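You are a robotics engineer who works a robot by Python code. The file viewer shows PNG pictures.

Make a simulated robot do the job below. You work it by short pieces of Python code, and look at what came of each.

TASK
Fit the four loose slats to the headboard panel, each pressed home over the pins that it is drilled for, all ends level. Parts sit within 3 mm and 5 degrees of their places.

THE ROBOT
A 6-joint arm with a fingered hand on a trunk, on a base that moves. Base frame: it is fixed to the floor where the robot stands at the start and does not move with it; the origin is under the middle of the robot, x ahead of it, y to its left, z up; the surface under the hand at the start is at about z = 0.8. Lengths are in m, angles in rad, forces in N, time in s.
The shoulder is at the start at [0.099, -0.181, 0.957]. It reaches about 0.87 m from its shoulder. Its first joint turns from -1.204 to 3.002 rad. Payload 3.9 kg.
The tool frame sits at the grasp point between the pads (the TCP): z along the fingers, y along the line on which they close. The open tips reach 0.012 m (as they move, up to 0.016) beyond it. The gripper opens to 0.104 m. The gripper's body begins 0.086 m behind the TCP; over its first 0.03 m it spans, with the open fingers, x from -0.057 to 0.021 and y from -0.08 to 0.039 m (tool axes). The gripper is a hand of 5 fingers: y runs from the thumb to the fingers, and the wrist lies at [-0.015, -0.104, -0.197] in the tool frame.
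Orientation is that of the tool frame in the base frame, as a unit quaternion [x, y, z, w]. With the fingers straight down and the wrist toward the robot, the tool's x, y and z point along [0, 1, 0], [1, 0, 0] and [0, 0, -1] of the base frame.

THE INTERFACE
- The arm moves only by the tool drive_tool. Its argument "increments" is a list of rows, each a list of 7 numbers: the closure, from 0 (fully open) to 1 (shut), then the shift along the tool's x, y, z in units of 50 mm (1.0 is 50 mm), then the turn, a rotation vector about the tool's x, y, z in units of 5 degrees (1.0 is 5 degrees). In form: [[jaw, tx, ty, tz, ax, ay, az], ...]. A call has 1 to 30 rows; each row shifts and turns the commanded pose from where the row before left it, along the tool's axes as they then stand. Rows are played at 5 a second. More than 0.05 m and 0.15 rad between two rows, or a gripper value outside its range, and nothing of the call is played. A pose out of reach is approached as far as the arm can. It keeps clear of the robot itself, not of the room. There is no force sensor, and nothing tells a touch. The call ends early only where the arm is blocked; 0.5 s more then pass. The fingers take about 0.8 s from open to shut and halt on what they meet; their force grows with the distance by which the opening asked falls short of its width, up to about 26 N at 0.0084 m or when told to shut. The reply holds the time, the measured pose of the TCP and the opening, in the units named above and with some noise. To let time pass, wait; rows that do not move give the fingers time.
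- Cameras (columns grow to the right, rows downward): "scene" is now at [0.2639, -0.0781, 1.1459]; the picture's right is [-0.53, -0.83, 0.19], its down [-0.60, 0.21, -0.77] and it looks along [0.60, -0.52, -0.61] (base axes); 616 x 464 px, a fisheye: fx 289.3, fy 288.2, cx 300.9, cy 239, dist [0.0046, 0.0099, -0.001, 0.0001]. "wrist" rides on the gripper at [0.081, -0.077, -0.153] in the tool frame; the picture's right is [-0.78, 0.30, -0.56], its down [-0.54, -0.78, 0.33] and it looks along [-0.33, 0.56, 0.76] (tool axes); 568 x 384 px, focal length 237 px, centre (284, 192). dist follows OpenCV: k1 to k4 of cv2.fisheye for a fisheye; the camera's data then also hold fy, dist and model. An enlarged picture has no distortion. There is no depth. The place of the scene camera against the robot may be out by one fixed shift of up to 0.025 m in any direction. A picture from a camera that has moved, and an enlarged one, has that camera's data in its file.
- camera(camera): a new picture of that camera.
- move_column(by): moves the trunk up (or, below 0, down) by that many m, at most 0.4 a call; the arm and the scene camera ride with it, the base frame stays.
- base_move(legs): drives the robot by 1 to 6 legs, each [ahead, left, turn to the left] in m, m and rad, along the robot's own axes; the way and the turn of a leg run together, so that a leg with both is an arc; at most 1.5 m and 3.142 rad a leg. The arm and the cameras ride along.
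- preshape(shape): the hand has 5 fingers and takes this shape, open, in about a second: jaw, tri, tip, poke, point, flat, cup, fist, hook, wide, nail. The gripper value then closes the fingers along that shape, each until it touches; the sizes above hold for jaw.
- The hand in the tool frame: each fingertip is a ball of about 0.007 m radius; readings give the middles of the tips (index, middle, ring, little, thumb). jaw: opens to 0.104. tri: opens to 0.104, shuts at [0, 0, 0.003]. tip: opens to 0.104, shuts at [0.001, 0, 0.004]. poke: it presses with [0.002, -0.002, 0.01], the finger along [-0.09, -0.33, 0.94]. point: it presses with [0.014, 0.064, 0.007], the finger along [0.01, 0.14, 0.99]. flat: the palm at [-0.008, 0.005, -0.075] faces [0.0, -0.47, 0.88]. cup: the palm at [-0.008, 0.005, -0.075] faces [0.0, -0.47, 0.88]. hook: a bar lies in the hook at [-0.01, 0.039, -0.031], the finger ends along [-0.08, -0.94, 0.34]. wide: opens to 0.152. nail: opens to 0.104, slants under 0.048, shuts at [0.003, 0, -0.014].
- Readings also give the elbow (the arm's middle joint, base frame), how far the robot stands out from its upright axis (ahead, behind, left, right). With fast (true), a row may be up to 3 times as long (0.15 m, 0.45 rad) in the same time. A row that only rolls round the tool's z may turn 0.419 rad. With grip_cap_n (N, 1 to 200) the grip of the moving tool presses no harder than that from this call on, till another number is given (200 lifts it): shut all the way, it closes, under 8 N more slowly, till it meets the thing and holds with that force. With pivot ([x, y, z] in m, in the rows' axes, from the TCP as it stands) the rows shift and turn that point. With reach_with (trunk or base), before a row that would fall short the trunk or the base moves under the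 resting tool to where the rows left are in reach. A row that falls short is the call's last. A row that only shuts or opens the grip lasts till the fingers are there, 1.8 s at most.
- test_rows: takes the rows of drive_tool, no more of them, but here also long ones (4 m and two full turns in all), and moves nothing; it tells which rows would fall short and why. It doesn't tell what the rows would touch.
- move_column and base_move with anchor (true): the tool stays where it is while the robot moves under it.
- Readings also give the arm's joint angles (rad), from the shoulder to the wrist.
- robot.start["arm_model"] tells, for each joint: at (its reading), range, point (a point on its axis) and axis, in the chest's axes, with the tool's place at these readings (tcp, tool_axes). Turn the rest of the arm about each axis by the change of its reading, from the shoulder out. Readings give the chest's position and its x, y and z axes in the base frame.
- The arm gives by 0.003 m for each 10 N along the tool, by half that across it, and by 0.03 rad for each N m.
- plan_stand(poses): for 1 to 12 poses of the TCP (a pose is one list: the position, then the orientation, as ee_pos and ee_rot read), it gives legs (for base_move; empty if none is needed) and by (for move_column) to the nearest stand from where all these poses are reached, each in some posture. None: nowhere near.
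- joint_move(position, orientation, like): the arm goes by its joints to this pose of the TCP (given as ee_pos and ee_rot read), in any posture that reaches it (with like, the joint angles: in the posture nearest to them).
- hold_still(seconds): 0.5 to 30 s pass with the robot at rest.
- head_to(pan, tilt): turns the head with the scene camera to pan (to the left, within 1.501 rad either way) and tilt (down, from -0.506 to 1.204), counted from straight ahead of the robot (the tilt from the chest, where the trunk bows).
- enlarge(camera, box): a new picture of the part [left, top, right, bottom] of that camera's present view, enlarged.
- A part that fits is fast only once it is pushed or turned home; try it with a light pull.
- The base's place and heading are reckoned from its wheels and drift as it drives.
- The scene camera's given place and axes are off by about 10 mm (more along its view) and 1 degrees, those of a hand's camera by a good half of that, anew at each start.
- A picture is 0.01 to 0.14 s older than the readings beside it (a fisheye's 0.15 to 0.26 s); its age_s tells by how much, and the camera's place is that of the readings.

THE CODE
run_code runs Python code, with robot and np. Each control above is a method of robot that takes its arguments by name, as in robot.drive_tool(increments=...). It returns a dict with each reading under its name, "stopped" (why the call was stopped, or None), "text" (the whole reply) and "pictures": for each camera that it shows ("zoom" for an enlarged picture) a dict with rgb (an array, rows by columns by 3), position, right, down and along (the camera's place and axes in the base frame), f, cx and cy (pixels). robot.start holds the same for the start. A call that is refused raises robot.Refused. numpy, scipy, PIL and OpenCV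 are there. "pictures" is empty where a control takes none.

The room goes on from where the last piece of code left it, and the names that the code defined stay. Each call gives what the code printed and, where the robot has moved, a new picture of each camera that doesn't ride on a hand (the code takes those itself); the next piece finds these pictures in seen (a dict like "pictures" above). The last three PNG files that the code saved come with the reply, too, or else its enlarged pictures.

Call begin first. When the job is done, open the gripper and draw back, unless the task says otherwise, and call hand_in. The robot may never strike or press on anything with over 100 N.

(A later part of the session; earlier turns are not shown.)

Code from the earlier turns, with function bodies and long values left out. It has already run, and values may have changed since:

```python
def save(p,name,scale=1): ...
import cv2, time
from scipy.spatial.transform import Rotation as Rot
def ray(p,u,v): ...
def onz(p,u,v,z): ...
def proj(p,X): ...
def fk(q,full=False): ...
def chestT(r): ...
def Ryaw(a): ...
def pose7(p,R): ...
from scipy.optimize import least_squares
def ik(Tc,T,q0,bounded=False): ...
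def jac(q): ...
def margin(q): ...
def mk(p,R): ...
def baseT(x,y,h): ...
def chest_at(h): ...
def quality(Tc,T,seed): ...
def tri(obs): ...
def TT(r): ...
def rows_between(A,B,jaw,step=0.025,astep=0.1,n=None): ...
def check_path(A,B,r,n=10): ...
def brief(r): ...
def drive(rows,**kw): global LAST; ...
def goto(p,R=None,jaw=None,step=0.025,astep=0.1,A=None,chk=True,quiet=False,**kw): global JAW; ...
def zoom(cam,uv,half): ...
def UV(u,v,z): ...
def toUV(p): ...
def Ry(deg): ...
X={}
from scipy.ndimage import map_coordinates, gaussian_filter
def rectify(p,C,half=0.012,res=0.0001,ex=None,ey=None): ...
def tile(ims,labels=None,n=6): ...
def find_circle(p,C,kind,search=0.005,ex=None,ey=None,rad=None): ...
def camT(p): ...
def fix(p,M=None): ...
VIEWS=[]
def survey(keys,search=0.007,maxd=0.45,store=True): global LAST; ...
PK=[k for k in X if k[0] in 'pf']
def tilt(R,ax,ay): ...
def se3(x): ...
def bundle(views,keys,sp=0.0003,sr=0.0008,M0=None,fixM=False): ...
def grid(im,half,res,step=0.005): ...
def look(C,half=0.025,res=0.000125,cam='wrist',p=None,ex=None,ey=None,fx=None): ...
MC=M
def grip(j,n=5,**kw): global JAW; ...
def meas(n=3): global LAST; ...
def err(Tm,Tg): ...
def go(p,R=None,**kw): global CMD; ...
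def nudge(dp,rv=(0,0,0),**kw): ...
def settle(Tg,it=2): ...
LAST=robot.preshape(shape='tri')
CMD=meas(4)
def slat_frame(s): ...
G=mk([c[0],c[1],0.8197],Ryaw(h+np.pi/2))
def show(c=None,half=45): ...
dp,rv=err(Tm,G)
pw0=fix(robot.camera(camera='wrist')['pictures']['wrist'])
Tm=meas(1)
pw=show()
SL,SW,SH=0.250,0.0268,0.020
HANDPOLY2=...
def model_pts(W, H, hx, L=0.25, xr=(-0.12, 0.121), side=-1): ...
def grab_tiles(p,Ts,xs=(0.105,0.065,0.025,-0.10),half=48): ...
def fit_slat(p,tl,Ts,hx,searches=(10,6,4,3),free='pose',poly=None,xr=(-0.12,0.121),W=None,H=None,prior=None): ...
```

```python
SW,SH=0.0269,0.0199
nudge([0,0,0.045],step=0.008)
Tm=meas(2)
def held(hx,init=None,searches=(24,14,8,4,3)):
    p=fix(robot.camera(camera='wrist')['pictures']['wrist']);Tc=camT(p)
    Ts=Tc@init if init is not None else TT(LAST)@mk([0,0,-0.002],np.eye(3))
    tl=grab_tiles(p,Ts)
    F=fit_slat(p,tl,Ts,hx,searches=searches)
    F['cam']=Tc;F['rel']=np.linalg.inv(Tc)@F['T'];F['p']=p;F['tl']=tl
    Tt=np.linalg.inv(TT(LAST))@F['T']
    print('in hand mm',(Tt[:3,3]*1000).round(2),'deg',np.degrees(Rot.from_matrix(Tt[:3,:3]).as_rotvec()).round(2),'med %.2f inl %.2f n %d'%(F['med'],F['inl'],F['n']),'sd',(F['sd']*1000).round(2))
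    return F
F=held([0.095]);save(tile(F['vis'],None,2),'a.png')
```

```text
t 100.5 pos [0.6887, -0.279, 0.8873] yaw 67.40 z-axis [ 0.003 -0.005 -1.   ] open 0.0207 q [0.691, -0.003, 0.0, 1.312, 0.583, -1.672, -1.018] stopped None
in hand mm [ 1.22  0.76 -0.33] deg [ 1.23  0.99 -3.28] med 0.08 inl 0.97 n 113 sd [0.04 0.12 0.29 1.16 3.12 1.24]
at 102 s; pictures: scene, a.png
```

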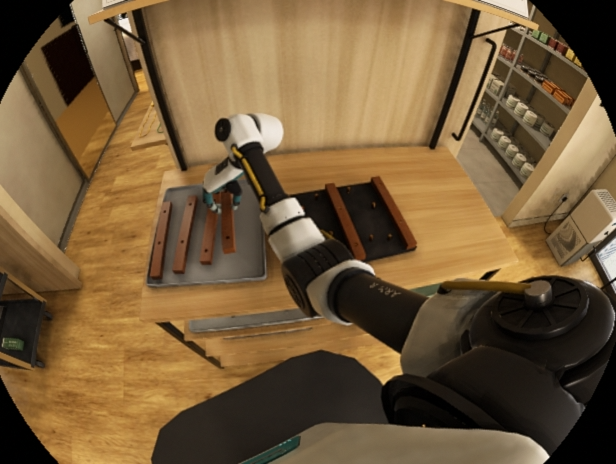

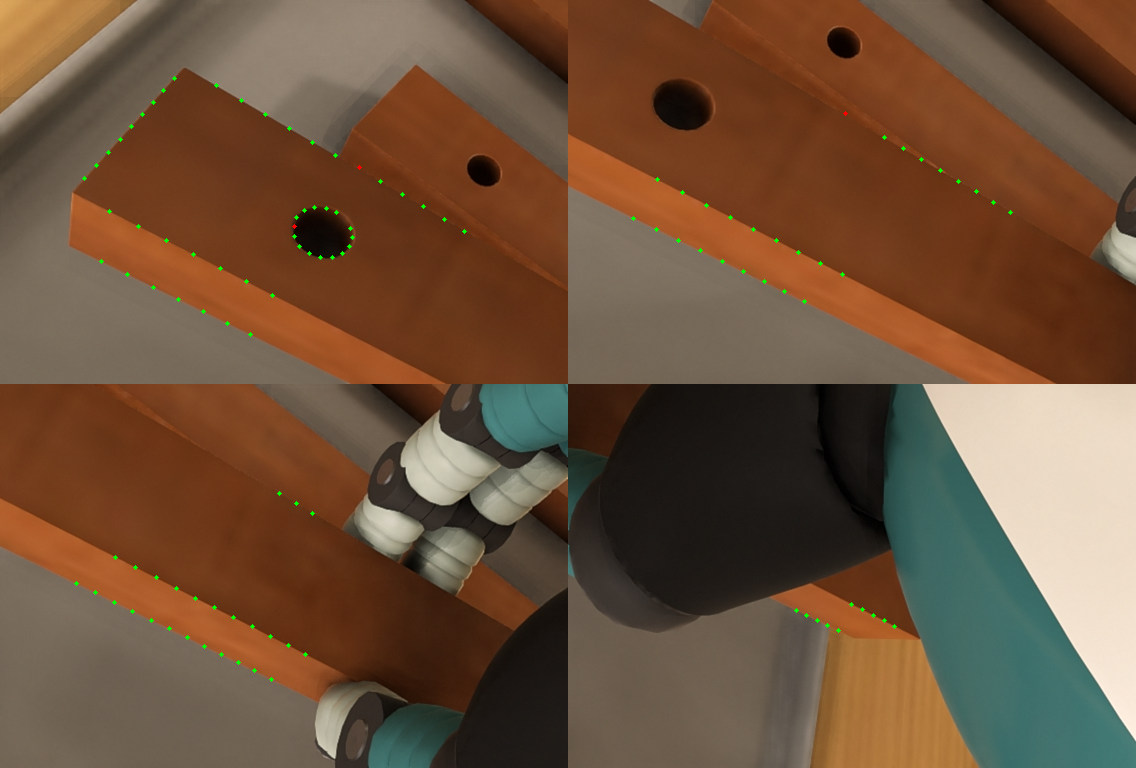

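```python
def model_pts(W,H,hx,L=0.250,xr=(-0.12,0.121),side=-1):
    out=[]
    for x in np.arange(xr[0],xr[1],0.004):
        out+=[((x,W/2,0),(1,0,0),'t+'),((x,-W/2,0),(1,0,0),'t-'),((x,side*W/2,H),(1,0,0),'b')]
    for y in np.linspace(-0.4,0.4,9): out+=[((L/2,y*W,0),(0,1,0),'e')]
    if xr[0]<-0.1:
        for z in np.linspace(0.3,0.85,8): out+=[((-L/2,-W/2,z*H),(0,0,1),'vf')]
    for h in hx:
        for a in np.linspace(0,2*np.pi,16,endpoint=False): out.append(((h+0.0045*np.cos(a),0.0045*np.sin(a),0),(-np.sin(a),np.cos(a),0),'h'))
    return np.array([o[0] for o in out],float),np.array([o[1] for o in out],float),[o[2] for o in out]
for w,h in [(0.0269,0.0199),(0.027,0.020),(0.0268,0.020),(0.0267,0.020)]:
    F2=fit_slat(F['p'],F['tl'],F['T'],[0.095],searches=(5,3,3),W=w,H=h)
    Tt=np.linalg.inv(Tm)@F2['T'];tg=np.array(F2['tags'])
    print(w,h,(Tt[:3,3]*1000).round(2),np.degrees(Rot.from_matrix(Tt[:3,:3]).as_rotvec()).round(2),F2['med'].round(3),(F2['sd']*1000).round(2),{t:(int((tg==t).sum()),round(float(np.median(F2['r'][tg==t])),2)) for t in set(tg)})
```

```text
0.0269 0.0199 [ 1.26  0.66 -0.7 ] [ 1.21  0.76 -3.19] 0.09 [0.04 0.04 0.09 1.17 0.93 0.35] {np.str_('vf'): (8, 0.04), np.str_('h'): (15, -0.41), np.str_('e'): (9, 0.01), np.str_('b'): (33, -0.02), np.str_('t+'): (24, -0.04), np.str_('t-'): (33, 0.01)}
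0.027 0.02 [ 1.36  0.79 -0.47] [ 1.18  0.63 -3.14] 0.117 [0.04 0.04 0.1  1.21 0.95 0.36] {np.str_('vf'): (8, 0.07), np.str_('h'): (15, -0.36), np.str_('e'): (9, 0.18), np.str_('b'): (33, -0.11), np.str_('t+'): (24, 0.12), np.str_('t-'): (33, -0.04)}
0.0268 0.02 [ 1.18  0.55 -0.92] [ 1.08  0.83 -3.22] 0.09 [0.04 0.04 0.1  1.16 1.01 0.38] {np.str_('vf'): (8, 0.03), np.str_('h'): (15, -0.58), np.str_('e'): (9, -0.06), np.str_('b'): (33, -0.0), np.str_('t+'): (23, -0.06), np.str_('t-'): (33, 0.04)}
0.0267 0.02 [ 1.04  0.41 -1.19] [ 1.03  0.97 -3.27] 0.093 [0.04 0.04 0.1  1.15 0.98 0.38] {np.str_('vf'): (8, 0.03), np.str_('h'): (15, -0.54), np.str_('e'): (9, -0.05), np.str_('b'): (33, 0.01), np.str_('t+'): (23, -0.07), np.str_('t-'): (33, 0.03)}
at 102 s; pictures: none, as the robot has not moved
```

```python
REL=fit_slat(F['p'],F['tl'],F['T'],[0.095],searches=(5,3,3))['T'];INH=np.linalg.inv(Tm)@REL;REL=np.linalg.inv(F['cam'])@REL
XP={k:X[k].copy() for k in PK}      # panel map (frame of the first stand)
NEAR={'1':0.030,'2':0.085,'3':0.050,'4':0.040}
def target(pair,opt,dz=0.0):
    n,f=XP['p%sn'%pair],XP['p%sf'%pair];e=f-n;e[2]=0;L=np.linalg.norm(e);e/=L
    c=(n+f)/2+e*(0.125-NEAR[pair]-round(L,2)/2);c[2]=0.8392+dz
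    return mk(c,Ryaw(np.arctan2(e[1],e[0])+opt*np.pi/2))
W2P=np.eye(4)   # reading frame -> panel map frame
def occluded(cam,Pt,Ts,m=0.004):
    if Ts is None: return False
    Ti=np.linalg.inv(Ts);a=(Ti@np.r_[cam,1])[:3];b=(Ti@np.r_[Pt,1])[:3]
    q=a+np.linspace(0,0.999,400)[:,None]*(b-a)
    return bool(((np.abs(q[:,0])<0.125+m)&(np.abs(q[:,1])<0.0135+m)&(q[:,2]>-0.001)&(q[:,2]<0.021)).any())
GONE=set()
def locate(p,Ts=None,search=0.004,maxn=7,poly=None):
    # camera pose in the panel map from pins/holes seen in picture p (already mount-corrected)
    poly=HANDPOLY2 if poly is None else poly
    Tc=camT(p);P2W=np.linalg.inv(W2P);cand=[]
    for k in XP:
        if k in GONE: continue
        Xw=(P2W@np.r_[XP[k],1])[:3];d=Xw-Tc[:3,3]
        if d@Tc[:3,2]<0.05: continue
        uv=proj(p,Xw)
        if not(10<uv[0]<558 and 10<uv[1]<374) or cv2.pointPolygonTest(poly,(float(uv[0]),float(uv[1])),True)>-5 or occluded(Tc[:3,3],Xw,Ts): continue
        cand.append((np.linalg.norm(d),k,Xw,uv))
    obs=[];ims=[];lab=[]
    for d,k,Xw,uv in sorted(cand,key=lambda c:c[0])[:maxn]:
        z=fix(zoom('wrist',uv,32));Cw,s,v=find_circle(z,Xw,'pin' if k[0]=='p' else 'hole',search)
        ims.append(v);lab.append('%s %.2f'%(k,s))
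        if s>0.16:
            c=np.linalg.inv(Tc)@np.r_[Cw,1];obs.append((k,c[:2]/c[2]))
    T1=W2P@Tc
    def res(x):
        Ti=np.linalg.inv(T1@se3(x));out=[]
        for k,xy in obs:
            c=Ti[:3,:3]@XP[k]+Ti[:3,3];out.append((c[:2]/c[2]-xy)*c[2]/0.0001)
        return np.r_[np.concatenate(out),x[:3]/0.002,x[3:]/0.004]
    S=least_squares(res,np.zeros(6),loss='soft_l1',f_scale=2,x_scale=0.001)
    print(' locate',[o[0] for o in obs],'corr',(S.x*1000).round(1),'max res mm %.2f'%(np.abs(S.fun[:-6]).max()*0.1))
    return T1@se3(S.x),tile(ims,lab,7)
def status(pair,opt,hx,searches=(14,8,4,3),**kw):
    global REL,LAST,INH
    LAST=robot.hold_still(seconds=0.6)
    F=held(hx[:1],REL,searches);REL=F['rel']
    Tcp,vis=locate(F['p'],F['T'],**kw)
    Sp=Tcp@REL;Tg=target(pair,opt);E=np.linalg.inv(Tg)@Sp
    out=[]
    for h in hx:
        b=E@np.array([h,0,SH,1]);out.append(b)
        print(' hole x=%.3f bottom: along %.2f across %.2f mm, above pin top %.1f mm'%(h,(b[0]-h)*1000,b[1]*1000,-b[2]*1000+0.3))
    print(' slat rot deg',np.degrees(Rot.from_matrix(E[:3,:3]).as_rotvec()).round(2),'tcp',LAST['ee_pos'],'open',LAST['opening'])
    return dict(Sp=Sp,Sw=F['T'],F=F,vis=vis,E=E)
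def correct(st,pair,opt,dz,gain=1.0,**kw):
    # move so that the slat comes to target+dz
    Tg=target(pair,opt,dz);Dp=Tg@np.linalg.inv(st['Sp'])
    A=st['Sw']@np.linalg.inv(st['Sp'])      # panel -> reading frame
    Dw=A@Dp@np.linalg.inv(A)
    tcp=np.array(LAST['ee_pos']);dp=(Dw@np.r_[tcp,1])[:3]-tcp;rv=Rot.from_matrix(Dw[:3,:3]).as_rotvec()
    print(' correct mm',(dp*1000).round(1),'mrad',(rv*1000).round(1))
    return nudge(dp*[gain,gain,1],rv*gain,quiet=True,**kw)
Tg=target('1',1,0.045)@np.linalg.inv(INH)
go(CMD[:3,3]+[0,0,0.015],step=0.01)
go(Tg[:3,3]+[0,0,0.015],Tg[:3,:3],step=0.015)
go(Tg[:3,3],step=0.008)
HX=[0.095,-0.055]
st=status('1',1,HX)
save(st['vis'],'a.png');save(st['F']['p'],'b.png',1.5)
```

```text
t 102.4 pos [0.6872, -0.2775, 0.9037] yaw 67.40 z-axis [ 0.003 -0.005 -1.   ] open 0.0201 q [0.702, -0.005, 0.0, 1.344, 0.585, -1.709, -0.993] stopped None
t 105.7 pos [0.5777, -0.4465, 0.8981] yaw 70.31 z-axis [ 0.021  0.017 -1.   ] open 0.0204 q [0.363, 0.574, 0.0, 1.717, 1.199, -1.674, -0.969] stopped None
t 106.6 pos [0.5798, -0.4464, 0.8825] yaw 70.31 z-axis [ 0.023  0.018 -1.   ] open 0.0204 q [0.353, 0.553, 0.0, 1.686, 1.176, -1.656, -1.004] stopped None
in hand mm [0.34 1.55 0.7 ] deg [ 2.84  7.93 -5.1 ] med 0.75 inl 0.55 n 49 sd [0.08 0.12 0.19 4.43 4.23 1.08]
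 locate ['f2n', 'p2n', 'p2f'] corr [-0.7  0.1  0.9  0.8 -1.5  0.3] max res mm 0.02
 hole x=0.095 bottom: along -1.13 across -0.74 mm, above pin top 33.5 mm
 hole x=-0.055 bottom: along 0.07 across 4.55 mm, above pin top 15.3 mm
 slat rot deg [ 1.24  6.96 -2.1 ] tcp [0.5795, -0.4466, 0.8825] open 0.0204
at 107 s; pictures: scene, a.png, b.png
```

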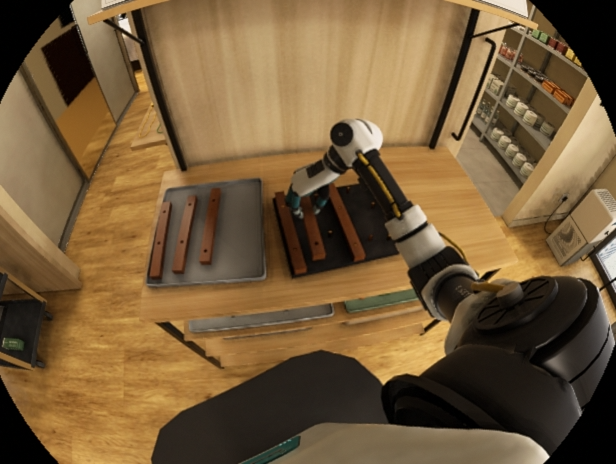

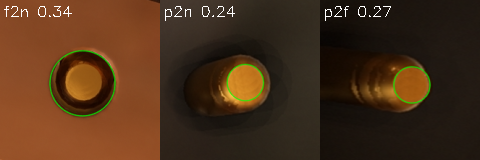

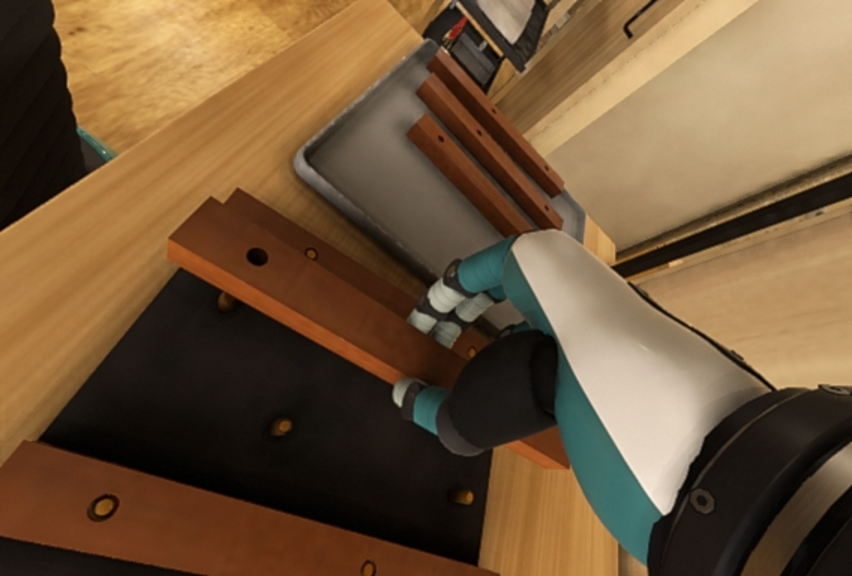

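```python
F=st['F'];save(tile(F['vis'],None,2),'a.png')
REL0=np.linalg.inv(Tm)@np.eye(4)
Ti=TT(LAST)@INH
for sr in [(8,5,3),(12,6,3),(20,10,5,3)]:
    F2=fit_slat(F['p'],F['tl'],Ti,[0.095],searches=sr)
    Tt=np.linalg.inv(TT(LAST))@F2['T'];print(sr,(Tt[:3,3]*1000).round(2),np.degrees(Rot.from_matrix(Tt[:3,:3]).as_rotvec()).round(2),F2['med'],F2['inl'],F2['n'])
save(tile(F2['vis'],None,2),'b.png')
```

```text
(8, 5, 3) [ 1.67 -0.83 -6.68] [-0.22 -1.75 -2.75] 1.1624815273838796 0.39622641509433965 53
(12, 6, 3) [ 0.63 -0.49 -7.57] [ 1.41 -0.43 -3.  ] 1.3595977490311721 0.4117647058823529 51
(20, 10, 5, 3) [ 1.46 -1.5  -4.07] [ 1.04 -0.08 -0.18] 0.10276485800938123 0.9453125 128
at 107 s; pictures: a.png, b.png
```

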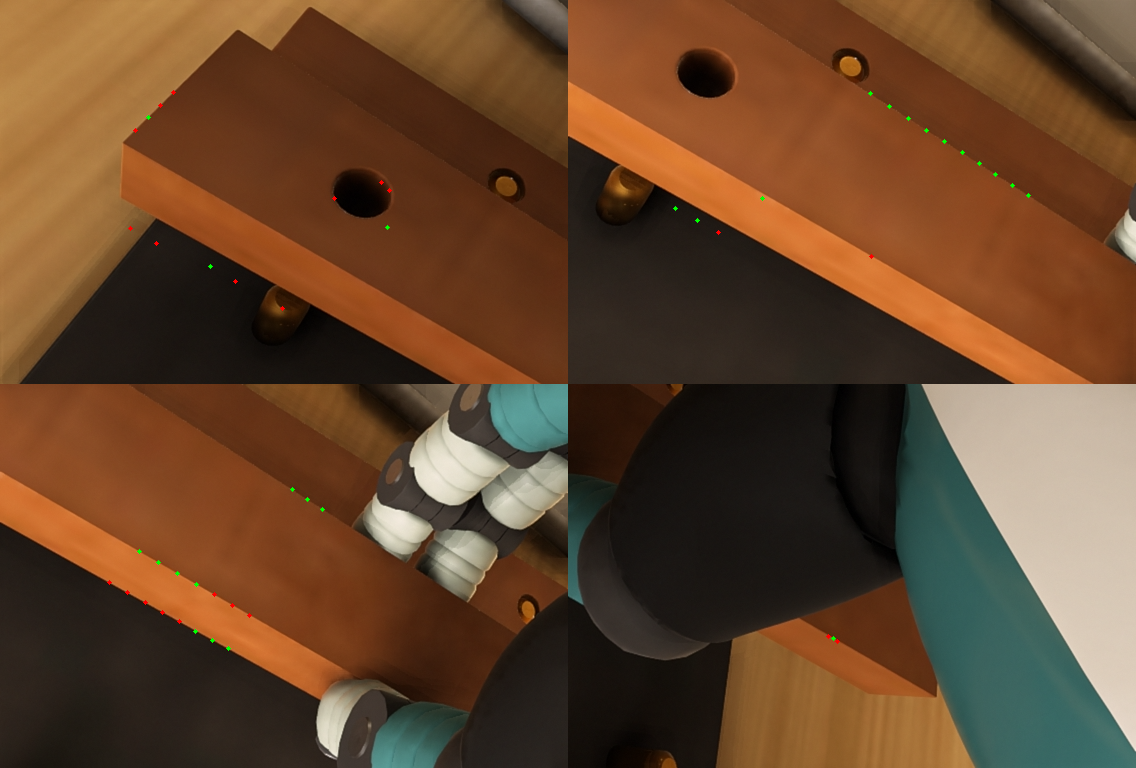

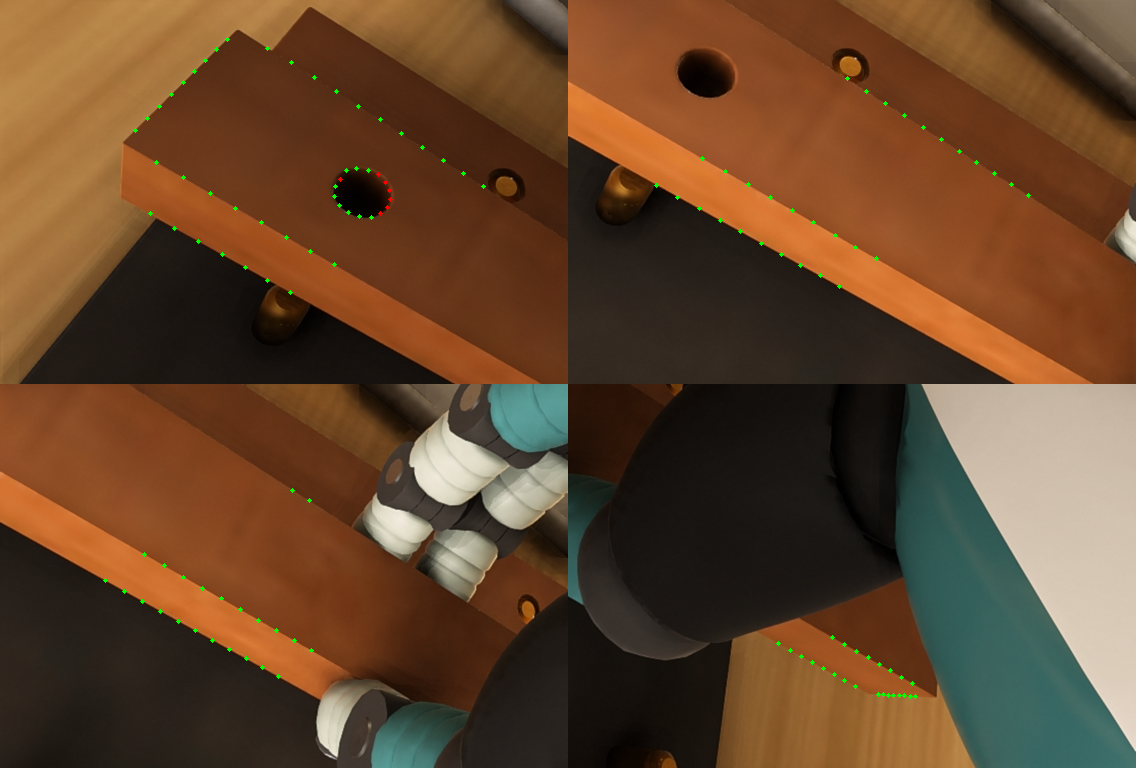

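```python
REL=np.linalg.inv(F['cam'])@F2['T']
rng=np.random.default_rng(0)
def held(hx,init=None,searches=None):
    p=fix(robot.camera(camera='wrist')['pictures']['wrist']);Tc=camT(p)
    T0_=Tc@init if init is not None else TT(LAST)@mk([0,0,-0.002],np.eye(3))
    tl=grab_tiles(p,T0_);best=None
    for i in range(14):
        Ts=T0_ if i<2 else (TT(LAST)@mk([0,0,-0.003],np.eye(3)) if i%2 else T0_)@se3(rng.normal(size=6)*[0.0005,0.001,0.0015,0.015,0.015,0.02])
        try: F=fit_slat(p,tl,Ts,hx,searches=(8,4,3) if i==0 else (24,14,8,4,3))
        except Exception as e: continue
        F['score']=F['inl']*F['n']
        if best is None or F['score']>best['score']: best=F
        if F['inl']>0.88 and F['n']>100: break
    F=best
    F['cam']=Tc;F['rel']=np.linalg.inv(Tc)@F['T'];F['p']=p;F['tl']=tl
    Tt=np.linalg.inv(TT(LAST))@F['T']
    print('in hand mm',(Tt[:3,3]*1000).round(2),'deg',np.degrees(Rot.from_matrix(Tt[:3,:3]).as_rotvec()).round(2),'med %.2f inl %.2f n %d tries %d'%(F['med'],F['inl'],F['n'],i+1),'tips',np.array(LAST['fingertips'])[[0,1,4]].ravel()*1000)
    return F
for i in range(3):
    LAST=robot.hold_still(seconds=2.0)
    F=held([0.095],REL);REL=F['rel']
st=status('1',1,HX)
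```

```text
in hand mm [ 1.11 -1.58 -4.07] deg [ 0.95 -0.14 -1.25] med 0.11 inl 0.94 n 127 tries 1 tips [  8.8  17.5   4.3  -8.5  17.8   3.7   0.3 -18.    2.4]
in hand mm [ 1.15 -1.48 -4.06] deg [ 0.96 -0.15 -1.24] med 0.09 inl 0.95 n 125 tries 1 tips [  8.8  17.5   4.3  -8.5  17.8   3.7   0.3 -18.    2.4]
in hand mm [ 1.31 -1.46 -4.13] deg [ 1.03 -0.12 -0.72] med 0.10 inl 0.94 n 126 tries 1 tips [  8.8  17.5   4.3  -8.5  17.8   3.7   0.3 -18.    2.4]
in hand mm [ 1.31 -1.45 -4.12] deg [ 1.03 -0.12 -0.72] med 0.10 inl 0.94 n 127 tries 1 tips [  8.8  17.5   4.3  -8.5  17.8   3.7   0.3 -18.    2.4]
 locate ['f2n', 'p2n', 'p2f'] corr [-0.8  0.2  0.9  0.7 -1.4  0.2] max res mm 0.01
 hole x=0.095 bottom: along -2.08 across 3.92 mm, above pin top 24.6 mm
 hole x=-0.055 bottom: along -1.92 across -2.31 mm, above pin top 27.5 mm
 slat rot deg [-0.38 -1.09  2.37] tcp [0.5795, -0.4467, 0.8825] open 0.0198
at 114 s; pictures: scene, 387_zoom.png, 388_zoom.png, 389_zoom.png
```

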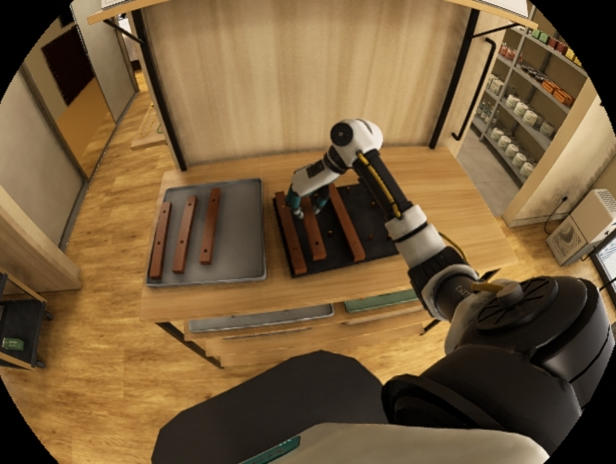

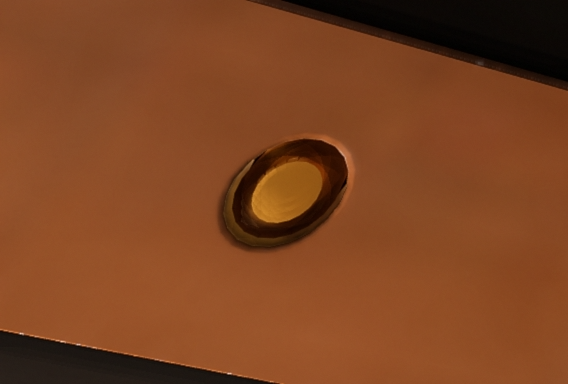

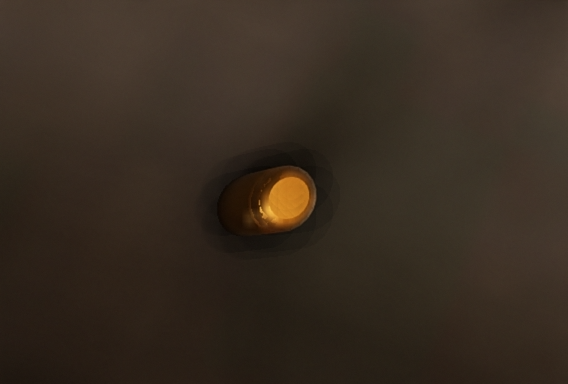

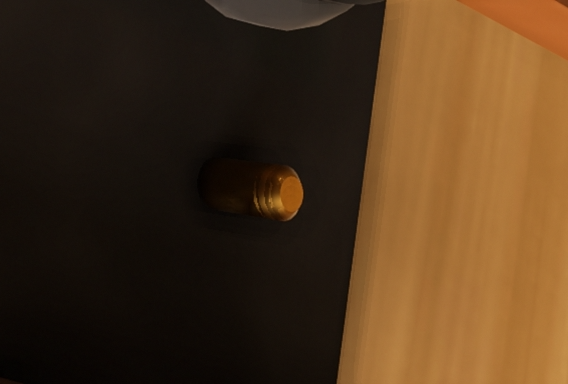

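```python
correct(st,'1',1,0.032,step=0.005,astep=0.02)
st=status('1',1,HX)
correct(st,'1',1,0.024,step=0.004,astep=0.02)
st=status('1',1,HX)
save(st['F']['p'],'b.png',1.5)
```

```text
correct mm [ -1.6   0.7 -14. ] mrad [-1.1 20.2 41.4]
in hand mm [ 0.24  0.16 -1.01] deg [ 1.02 -0.08 -0.88] med 0.10 inl 0.95 n 126 tries 1 tips [  8.8  17.5   4.3  -8.5  17.8   3.7   0.3 -18.    2.4]
 locate ['f2n', 'p2n', 'f1n', 'p2f'] corr [-0.8 -0.9 -0.3 -1.2 -0.3 -0.7] max res mm 0.04
 hole x=0.095 bottom: along -0.34 across 0.32 mm, above pin top 11.5 mm
 hole x=-0.055 bottom: along -0.33 across -0.38 mm, above pin top 12.3 mm
 slat rot deg [ 0.14 -0.32  0.27] tcp [0.5772, -0.4475, 0.8698] open 0.0198
 correct mm [-0.2  0.1 -7.6] mrad [3.9 4.6 4.7]
in hand mm [ 0.81 -0.86 -3.19] deg [ 1.11  0.17 -0.69] med 0.10 inl 0.95 n 126 tries 1 tips [  8.8  17.5   4.3  -8.5  17.8   3.7   0.3 -18.    2.4]
 locate ['f2n', 'p2n', 'f1n', 'p2f'] corr [-0.8 -0.4 -0.5 -0.5 -0.4 -2.5] max res mm 0.06
 hole x=0.095 bottom: along 0.07 across -0.56 mm, above pin top 4.9 mm
 hole x=-0.055 bottom: along 0.07 across 0.06 mm, above pin top 4.3 mm
 slat rot deg [ 0.05  0.26 -0.24] tcp [0.5778, -0.4463, 0.8601] open 0.0198
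at 117 s; pictures: scene, b.png
```

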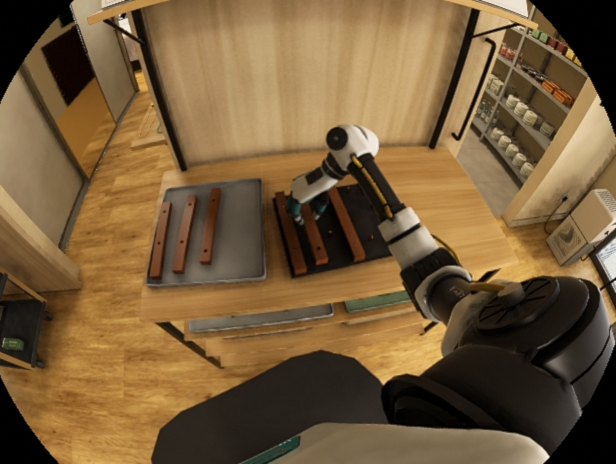

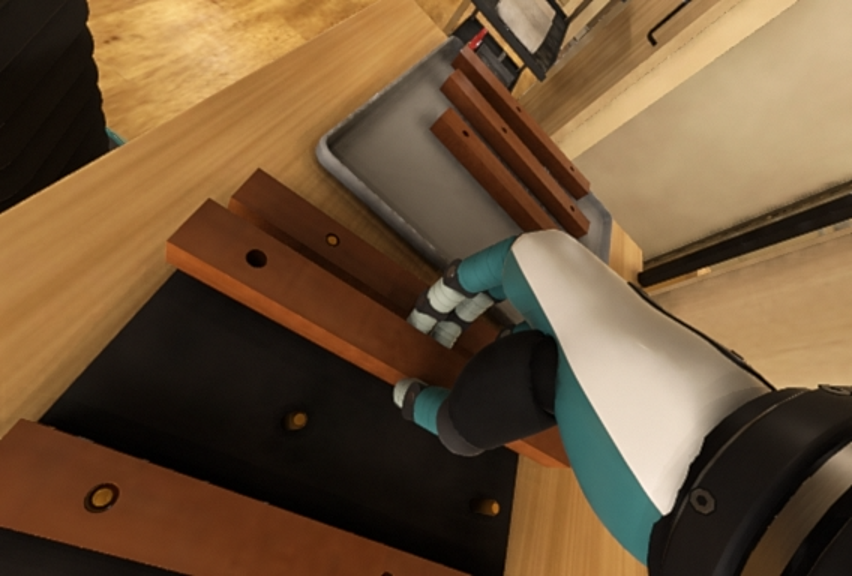

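```python
nudge([0,0,-0.004],step=0.001,quiet=True)
st=status('1',1,HX)
nudge([0,0,-0.004],step=0.001,quiet=True)
st=status('1',1,HX)
save(st['F']['p'],'b.png',1.5)
```

```text
in hand mm [ 1.14 -1.54 -1.96] deg [ 1.14  0.18 -0.77] med 0.08 inl 0.94 n 126 tries 1 tips [  8.8  17.5   4.3  -8.5  17.8   3.7   0.3 -18.    2.4]
 locate ['f2n', 'p2n', 'f1n', 'p2f'] corr [-0.5 -0.3 -0.2 -1.1  0.1 -1.4] max res mm 0.05
 hole x=0.095 bottom: along 0.42 across -0.32 mm, above pin top 1.9 mm
 hole x=-0.055 bottom: along 0.42 across 0.31 mm, above pin top 1.2 mm
 slat rot deg [ 0.08  0.28 -0.24] tcp [0.5776, -0.4453, 0.8583] open 0.0198
in hand mm [ 0.82 -1.31 -2.09] deg [ 0.94 -0.18 -0.55] med 0.10 inl 0.94 n 127 tries 1 tips [  7.7  17.4   4.2  -8.5  17.8   3.7   0.8 -18.    2.2]
 locate ['f2n', 'p2n', 'f1n', 'p2f'] corr [ 0.2 -0.3  0.4 -0.6 -1.2 -1.2] max res mm 0.05
 hole x=0.095 bottom: along 0.67 across -0.86 mm, above pin top -2.1 mm
 hole x=-0.055 bottom: along 0.67 across -0.75 mm, above pin top -2.0 mm
 slat rot deg [-0.11 -0.02 -0.04] tcp [0.5759, -0.4466, 0.8549] open 0.0198
at 120 s; pictures: scene, b.png
```

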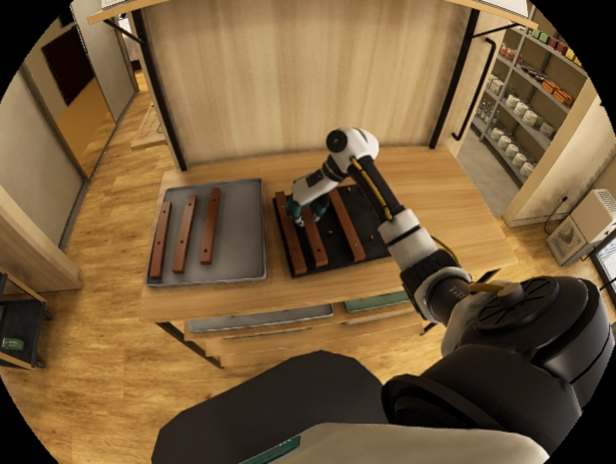

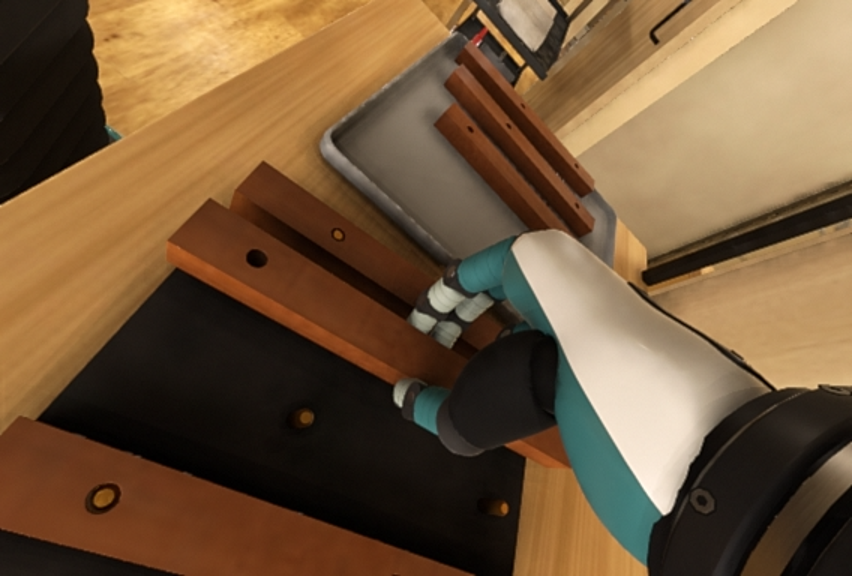

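```python
Tg=target('1',1)
nudge(Tg[:3,:3]@np.array([-0.0005,0.0006,0.004]),step=0.001,quiet=True)
st=status('1',1,HX)
nudge([0,0,-0.005],step=0.001,quiet=True)
st=status('1',1,HX)
print(CMD[:3,3])
pw=show()
```

```text
in hand mm [ 1.22  0.16 -2.31] deg [ 1.   -0.08 -0.7 ] med 0.10 inl 0.94 n 126 tries 1 tips [  7.7  17.4   4.2  -8.5  17.8   3.7   0.8 -18.    2.2]
 locate ['f2n', 'p2n', 'f1n', 'p2f'] corr [-0.1 -0.2 -0.5 -1.5 -0.4 -0.6] max res mm 0.04
 hole x=0.095 bottom: along 0.26 across -0.44 mm, above pin top -6.7 mm
 hole x=-0.055 bottom: along 0.26 across -0.09 mm, above pin top -7.5 mm
 slat rot deg [-0.01  0.28 -0.13] tcp [0.5771, -0.4471, 0.849] open 0.0198
in hand mm [ 2.26 -0.04 -1.34] deg [ 1.1   0.09 -0.54] med 0.08 inl 0.94 n 127 tries 1 tips [  7.7  17.4   4.2  -8.5  17.8   3.7   0.8 -18.    2.2]
 locate ['f2n', 'p2n', 'f1n', 'p2f'] corr [ 0.3  0.4  0.7 -0.9  0.5 -0.6] max res mm 0.04
 hole x=0.095 bottom: along 0.20 across -0.04 mm, above pin top -11.1 mm
 hole x=-0.055 bottom: along 0.21 across 0.19 mm, above pin top -12.0 mm
 slat rot deg [ 0.02  0.31 -0.09] tcp [0.5771, -0.447, 0.8462] open 0.0198
[ 0.5756 -0.4465  0.8448]
at 124 s; pictures: scene, a.png, b.png
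```

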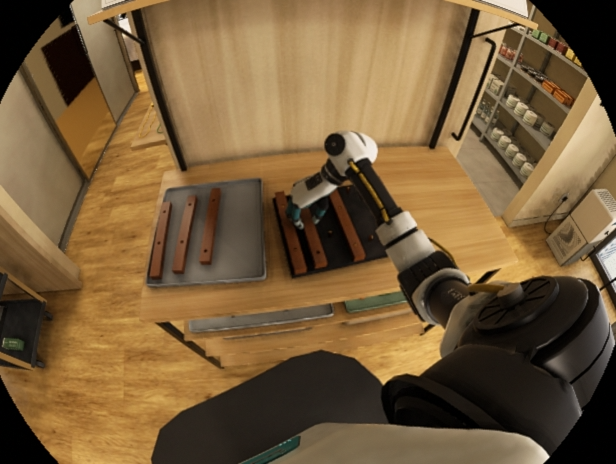

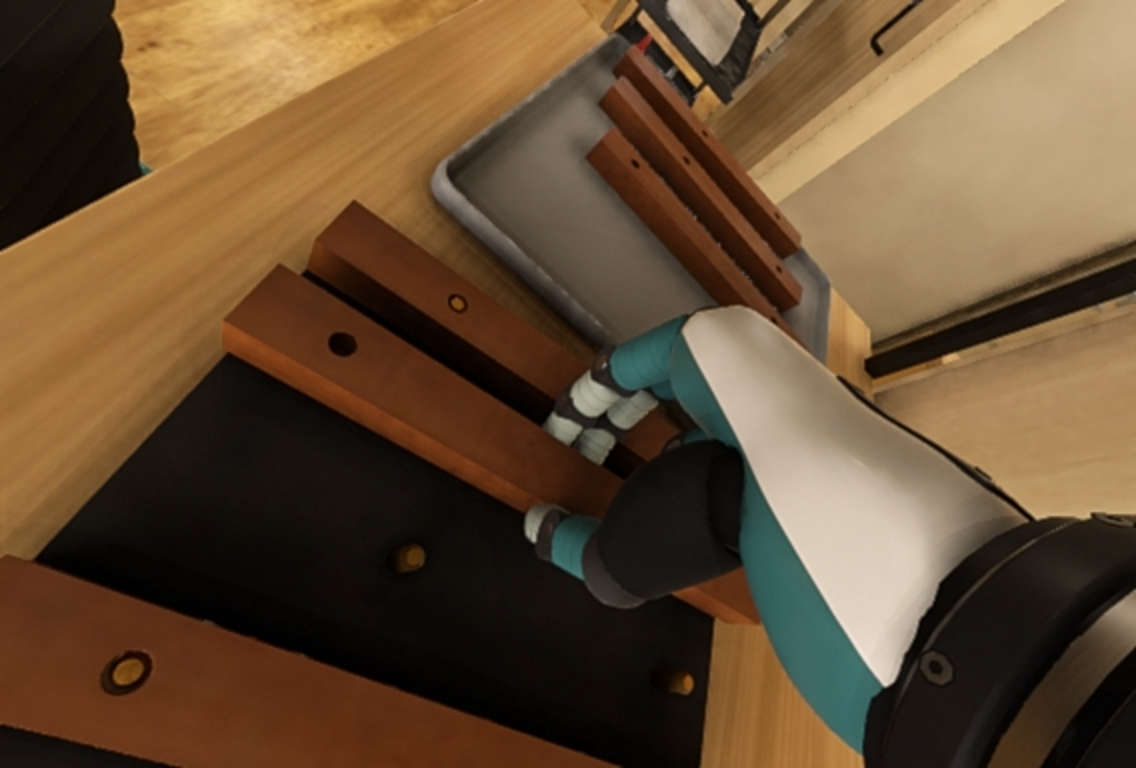

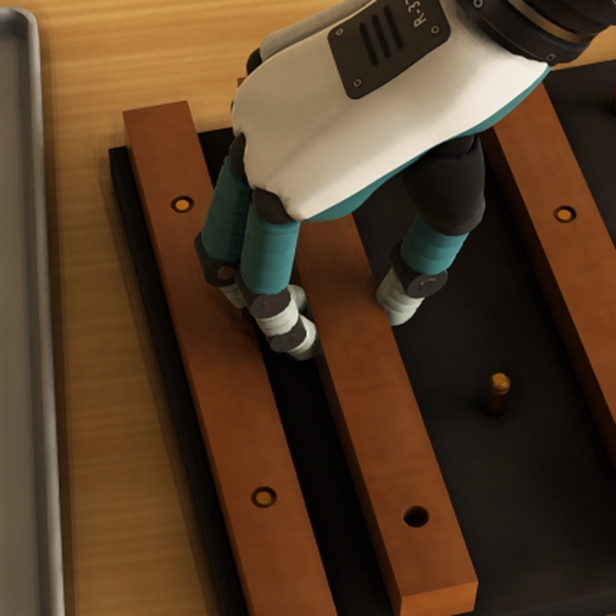

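```python
nudge([0,0,-0.0025],step=0.001,quiet=True)
st=status('1',1,HX)
grip(0.68,4);print(LAST['opening'],LAST['fingertips'])
st=status('1',1,HX,searches=(24,14,8,4,3))
nudge([0,0,0.03],step=0.005)
pw=show()
```

```text
in hand mm [ 2.55 -0.93 -2.13] deg [ 1.11 -0.87 -0.77] med 0.06 inl 0.94 n 125 tries 1 tips [  7.7  17.4   4.2  -9.2  17.5   2.9  -0.8 -19.5   3. ]
 locate ['f2n', 'p2n', 'f1n', 'p2f'] corr [ 0.4  0.4 -0.3 -1.   0.5 -1.3] max res mm 0.04
 hole x=0.095 bottom: along -0.13 across -0.52 mm, above pin top -15.1 mm
 hole x=-0.055 bottom: along -0.12 across 0.36 mm, above pin top -13.3 mm
 slat rot deg [ 0.05 -0.68 -0.34] tcp [0.578, -0.4458, 0.8424] open 0.0192
0.0332 [[0.0089, 0.024, 0.0042], [-0.0093, 0.0227, 0.0036], [-0.0243, -0.0074, -0.0564], [-0.0355, -0.0082, -0.0618], [0.0003, -0.0255, 0.0028]]
in hand mm [ 2.55 -1.31  4.04] deg [ 1.65 -0.17 -0.38] med 0.07 inl 0.94 n 131 tries 1 tips [  8.9  24.    4.2  -9.3  22.7   3.6   0.3 -25.5   2.8]
 locate ['f2n', 'p2n', 'f1n', 'p2f'] corr [ 0.3  0.4 -0.3 -0.8  0.5 -1.2] max res mm 0.03
 hole x=0.095 bottom: along 0.07 across -0.02 mm, above pin top -19.7 mm
 hole x=-0.055 bottom: along 0.07 across -0.14 mm, above pin top -19.8 mm
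 slat rot deg [0.46 0.05 0.05] tcp [0.5782, -0.4456, 0.8427] open 0.0332
t 128.9 pos [0.5772, -0.4464, 0.8716] yaw 72.98 z-axis [ 0.001  0.018 -1.   ] open 0.0337 q [0.375, 0.527, 0.0, 1.632, 1.164, -1.7, -1.061] stopped None
at 129 s; pictures: scene, a.png, b.png
```

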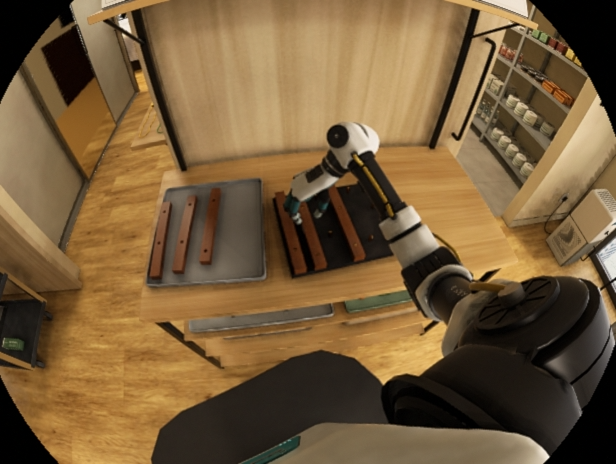

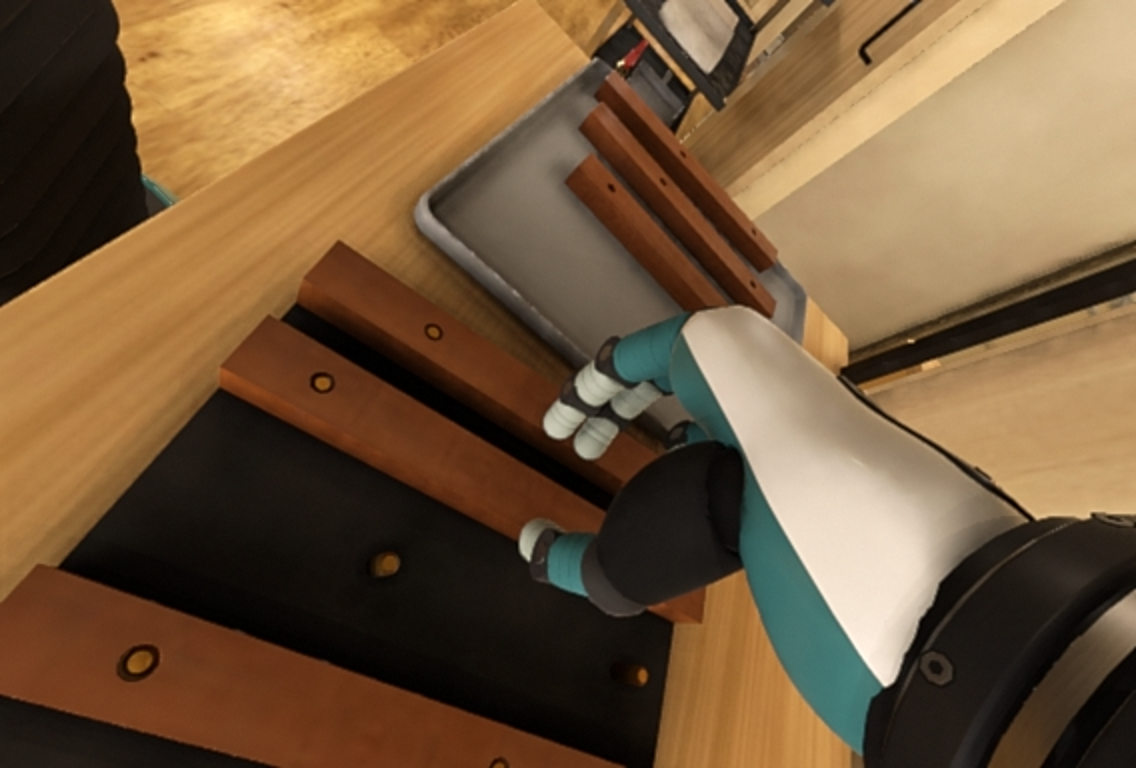

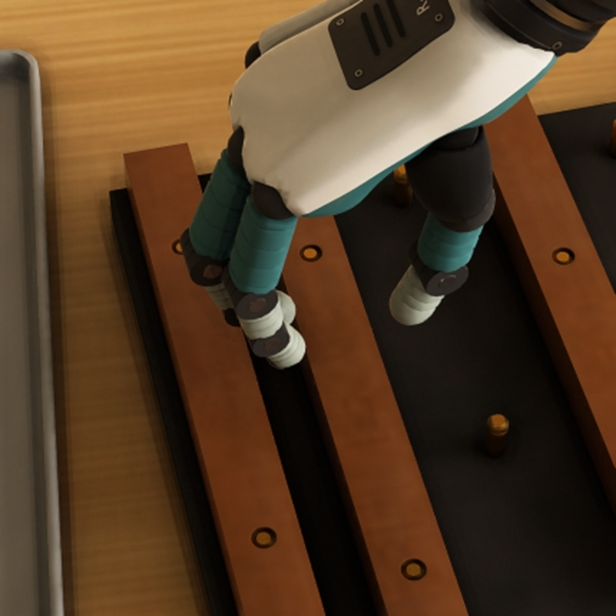

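```python
Tg=target('1',1)
go(CMD[:3,3]+[0,0,0.03],Tg[:3,:3],step=0.01,quiet=True)
LAST=robot.preshape(shape='poke');JAW=0.0;print(LAST['opening'],LAST['fingertips'])
PT_=np.array([0.002,-0.002,0.01])
def press(Pw,R,depth=0.009,hover=0.012):
    p=Pw-R@PT_
    go(p+[0,0,0.03],R,step=0.015,quiet=True)
    go(p+[0,0,hover],step=0.006,quiet=True)
    T1=meas(1);d=p+[0,0,hover]-T1[:3,3];d[2]=0
    if np.linalg.norm(d)>0.0015: nudge(d,quiet=True)
    off=CMD[2,3]-T1[2,3];f0=np.array(LAST['fingertips'][0])
    out=[]
    for dz in [0.0]+list(np.arange(0.003,depth+1e-6,0.003)):
        go(np.r_[CMD[:2,3],p[2]-dz+off],step=0.002,quiet=True)
        c=camT(fix(robot.camera(camera='wrist')['pictures']['wrist']))@np.linalg.inv(CAMINTCP)
        print('  cmd -%.0f mm: tcp dz %.1f cam dz %.1f xy %s tip %s %s'%(dz*1000,(LAST['ee_pos'][2]-p[2])*1000,(c[2,3]-p[2])*1000,((c[:2,3]-p[:2])*1000).round(1),((np.array(LAST['fingertips'][0])-f0)*1000).round(1),LAST['stopped']))
        if LAST['stopped']: break
    return p
Ms=[np.linalg.inv(V['tcp'])@V['cam']@MC for V in VIEWS]
CAMINTCP=mk(np.mean([m[:3,3] for m in Ms],0),Rot.from_matrix([m[:3,:3] for m in Ms]).mean().as_matrix())
Pw=(Tg@np.array([0.095-0.013,0,0,1]))[:3]
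p=press(Pw,Tg[:3,:3],depth=0.009)
pw=show(half=35)
```

```text
0.0001 [[0.0022, 0.0036, 0.0039], [-0.0089, -0.0041, -0.044], [-0.0259, -0.0067, -0.0524], [-0.0387, -0.0077, -0.0553], [0.0125, 0.0009, -0.0369]]
  cmd -0 mm: tcp dz 1.2 cam dz 1.0 xy [2.  0.8] tip [-0.2 -0.8 -0.3] None
  cmd -3 mm: tcp dz 1.1 cam dz 0.8 xy [1.9 1.5] tip [-1.1 -1.6 -0.6] None
  cmd -6 mm: tcp dz 1.0 cam dz 2.1 xy [0.6 1.7] tip [ 0.2 -3.1 -1.7] None
  cmd -9 mm: tcp dz 0.8 cam dz 2.0 xy [0.6 1.6] tip [ 0.2 -3.1 -1.7] None
at 140 s; pictures: scene, a.png, b.png
```

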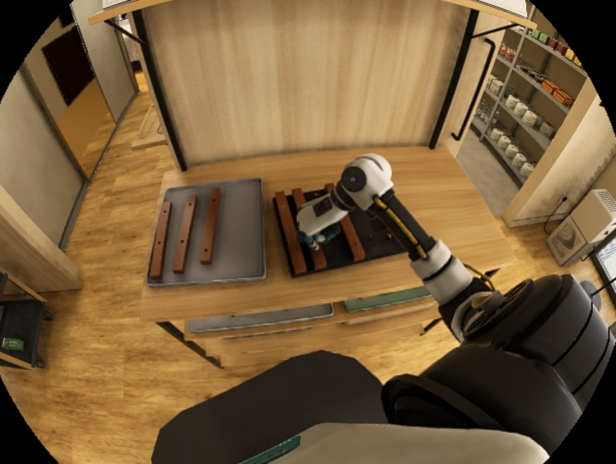

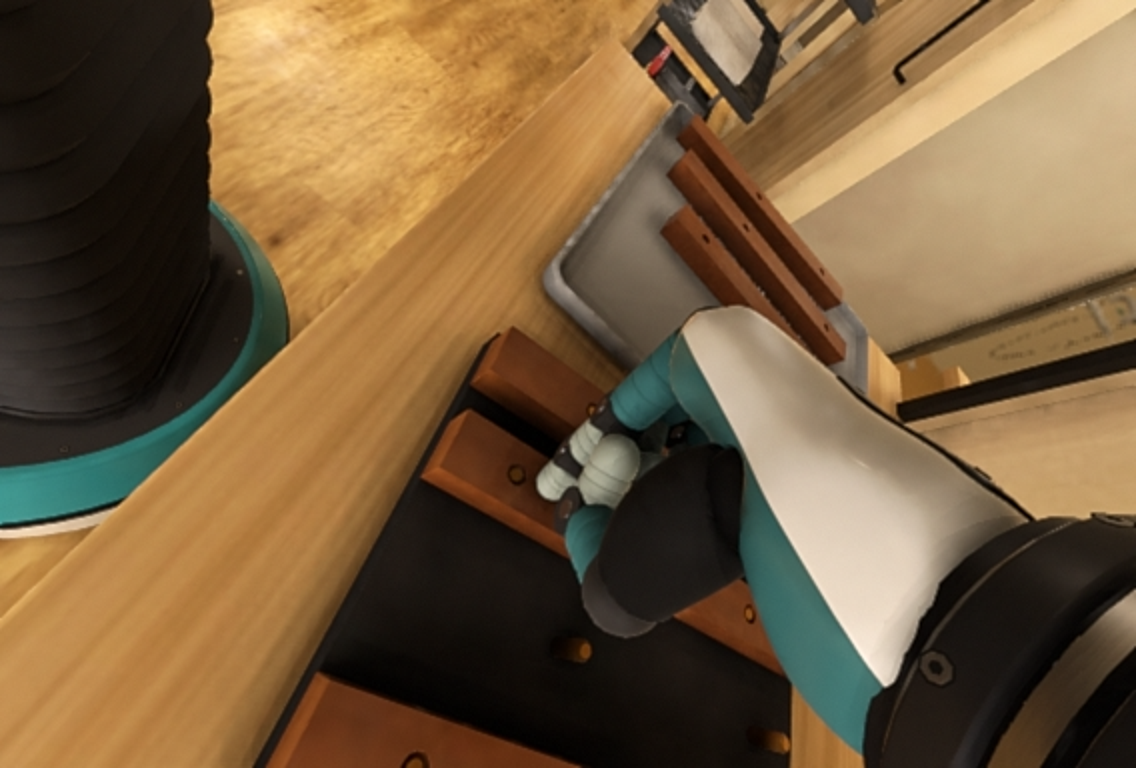

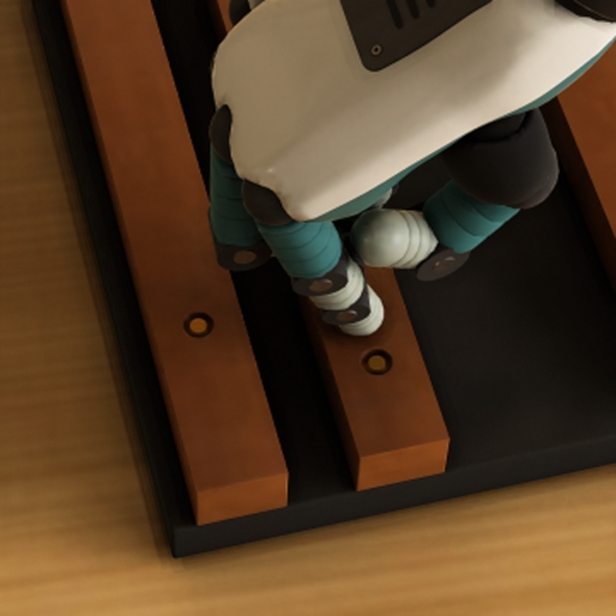

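```python
nudge([0,0,0.03],step=0.005,quiet=True)
PT_=np.array([0.002,0.002,0.011])
Pw=(Tg@np.array([-0.055+0.013,0,0,1]))[:3]
p=press(Pw,Tg[:3,:3],depth=0.009)
LAST=robot.hold_still(seconds=0.5)
nudge([0,0,0.03],step=0.005,quiet=True)
go((Tg@np.array([0,0,-0.06,1]))[:3],step=0.015)
LAST=robot.preshape(shape='tri');grip(0.68)
def seated(pair,opt,hx):
    p=fix(robot.camera(camera='wrist')['pictures']['wrist'])
    Ts=np.linalg.inv(W2P)@target(pair,opt)
    Tcp,vis=locate(p,Ts);A=camT(p)@np.linalg.inv(Tcp);Ts=A@target(pair,opt)
    tl=grab_tiles(p,Ts);F=fit_slat(p,tl,Ts,hx[:1],searches=(8,4,3))
    E=np.linalg.inv(Ts)@F['T'];print('seat mm',(E[:3,3]*1000).round(2),'deg',np.degrees(Rot.from_matrix(E[:3,:3]).as_rotvec()).round(2),F['inl'],F['n'])
    return F
go((Tg@np.array([0,0,-0.025,1]))[:3],step=0.008);LAST=robot.hold_still(seconds=0.5)
F=seated('1',1,HX);save(tile(F['vis'],None,2),'a.png')
```

```text
cmd -0 mm: tcp dz 0.7 cam dz 0.9 xy [1.2 0.2] tip [ 0.2 -2.2  0. ] None
  cmd -3 mm: tcp dz 0.7 cam dz 1.1 xy [0.6 1.4] tip [-0.6 -2.3 -0.4] None
  cmd -6 mm: tcp dz 0.3 cam dz 1.6 xy [1.2 2. ] tip [-0.1 -3.4 -0.3] None
  cmd -9 mm: tcp dz 0.6 cam dz 1.9 xy [1.3 2.3] tip [-0.1 -3.4 -0.3] None
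t 153.2 pos [0.5779, -0.4443, 0.9002] yaw 73.45 z-axis [ 0.004 -0.003 -1.   ] open 0.0001 q [0.396, 0.543, 0.0, 1.696, 1.173, -1.745, -1.004] stopped None
t 157.9 pos [0.5763, -0.4469, 0.8646] yaw 73.45 z-axis [ 0.004 -0.003 -1.   ] open 0.031 q [0.37, 0.506, 0.0, 1.627, 1.124, -1.7, -1.084] stopped None
 locate ['f2n', 'p2n', 'f1n', 'p2f'] corr [ 0.2 -0.4 -0.1 -1.9  0.4 -0. ] max res mm 0.03
seat mm [-0.19  0.06 -0.18] deg [0.47 0.03 0.05] 0.9513888888888888 144
at 158 s; pictures: scene, a.png
```

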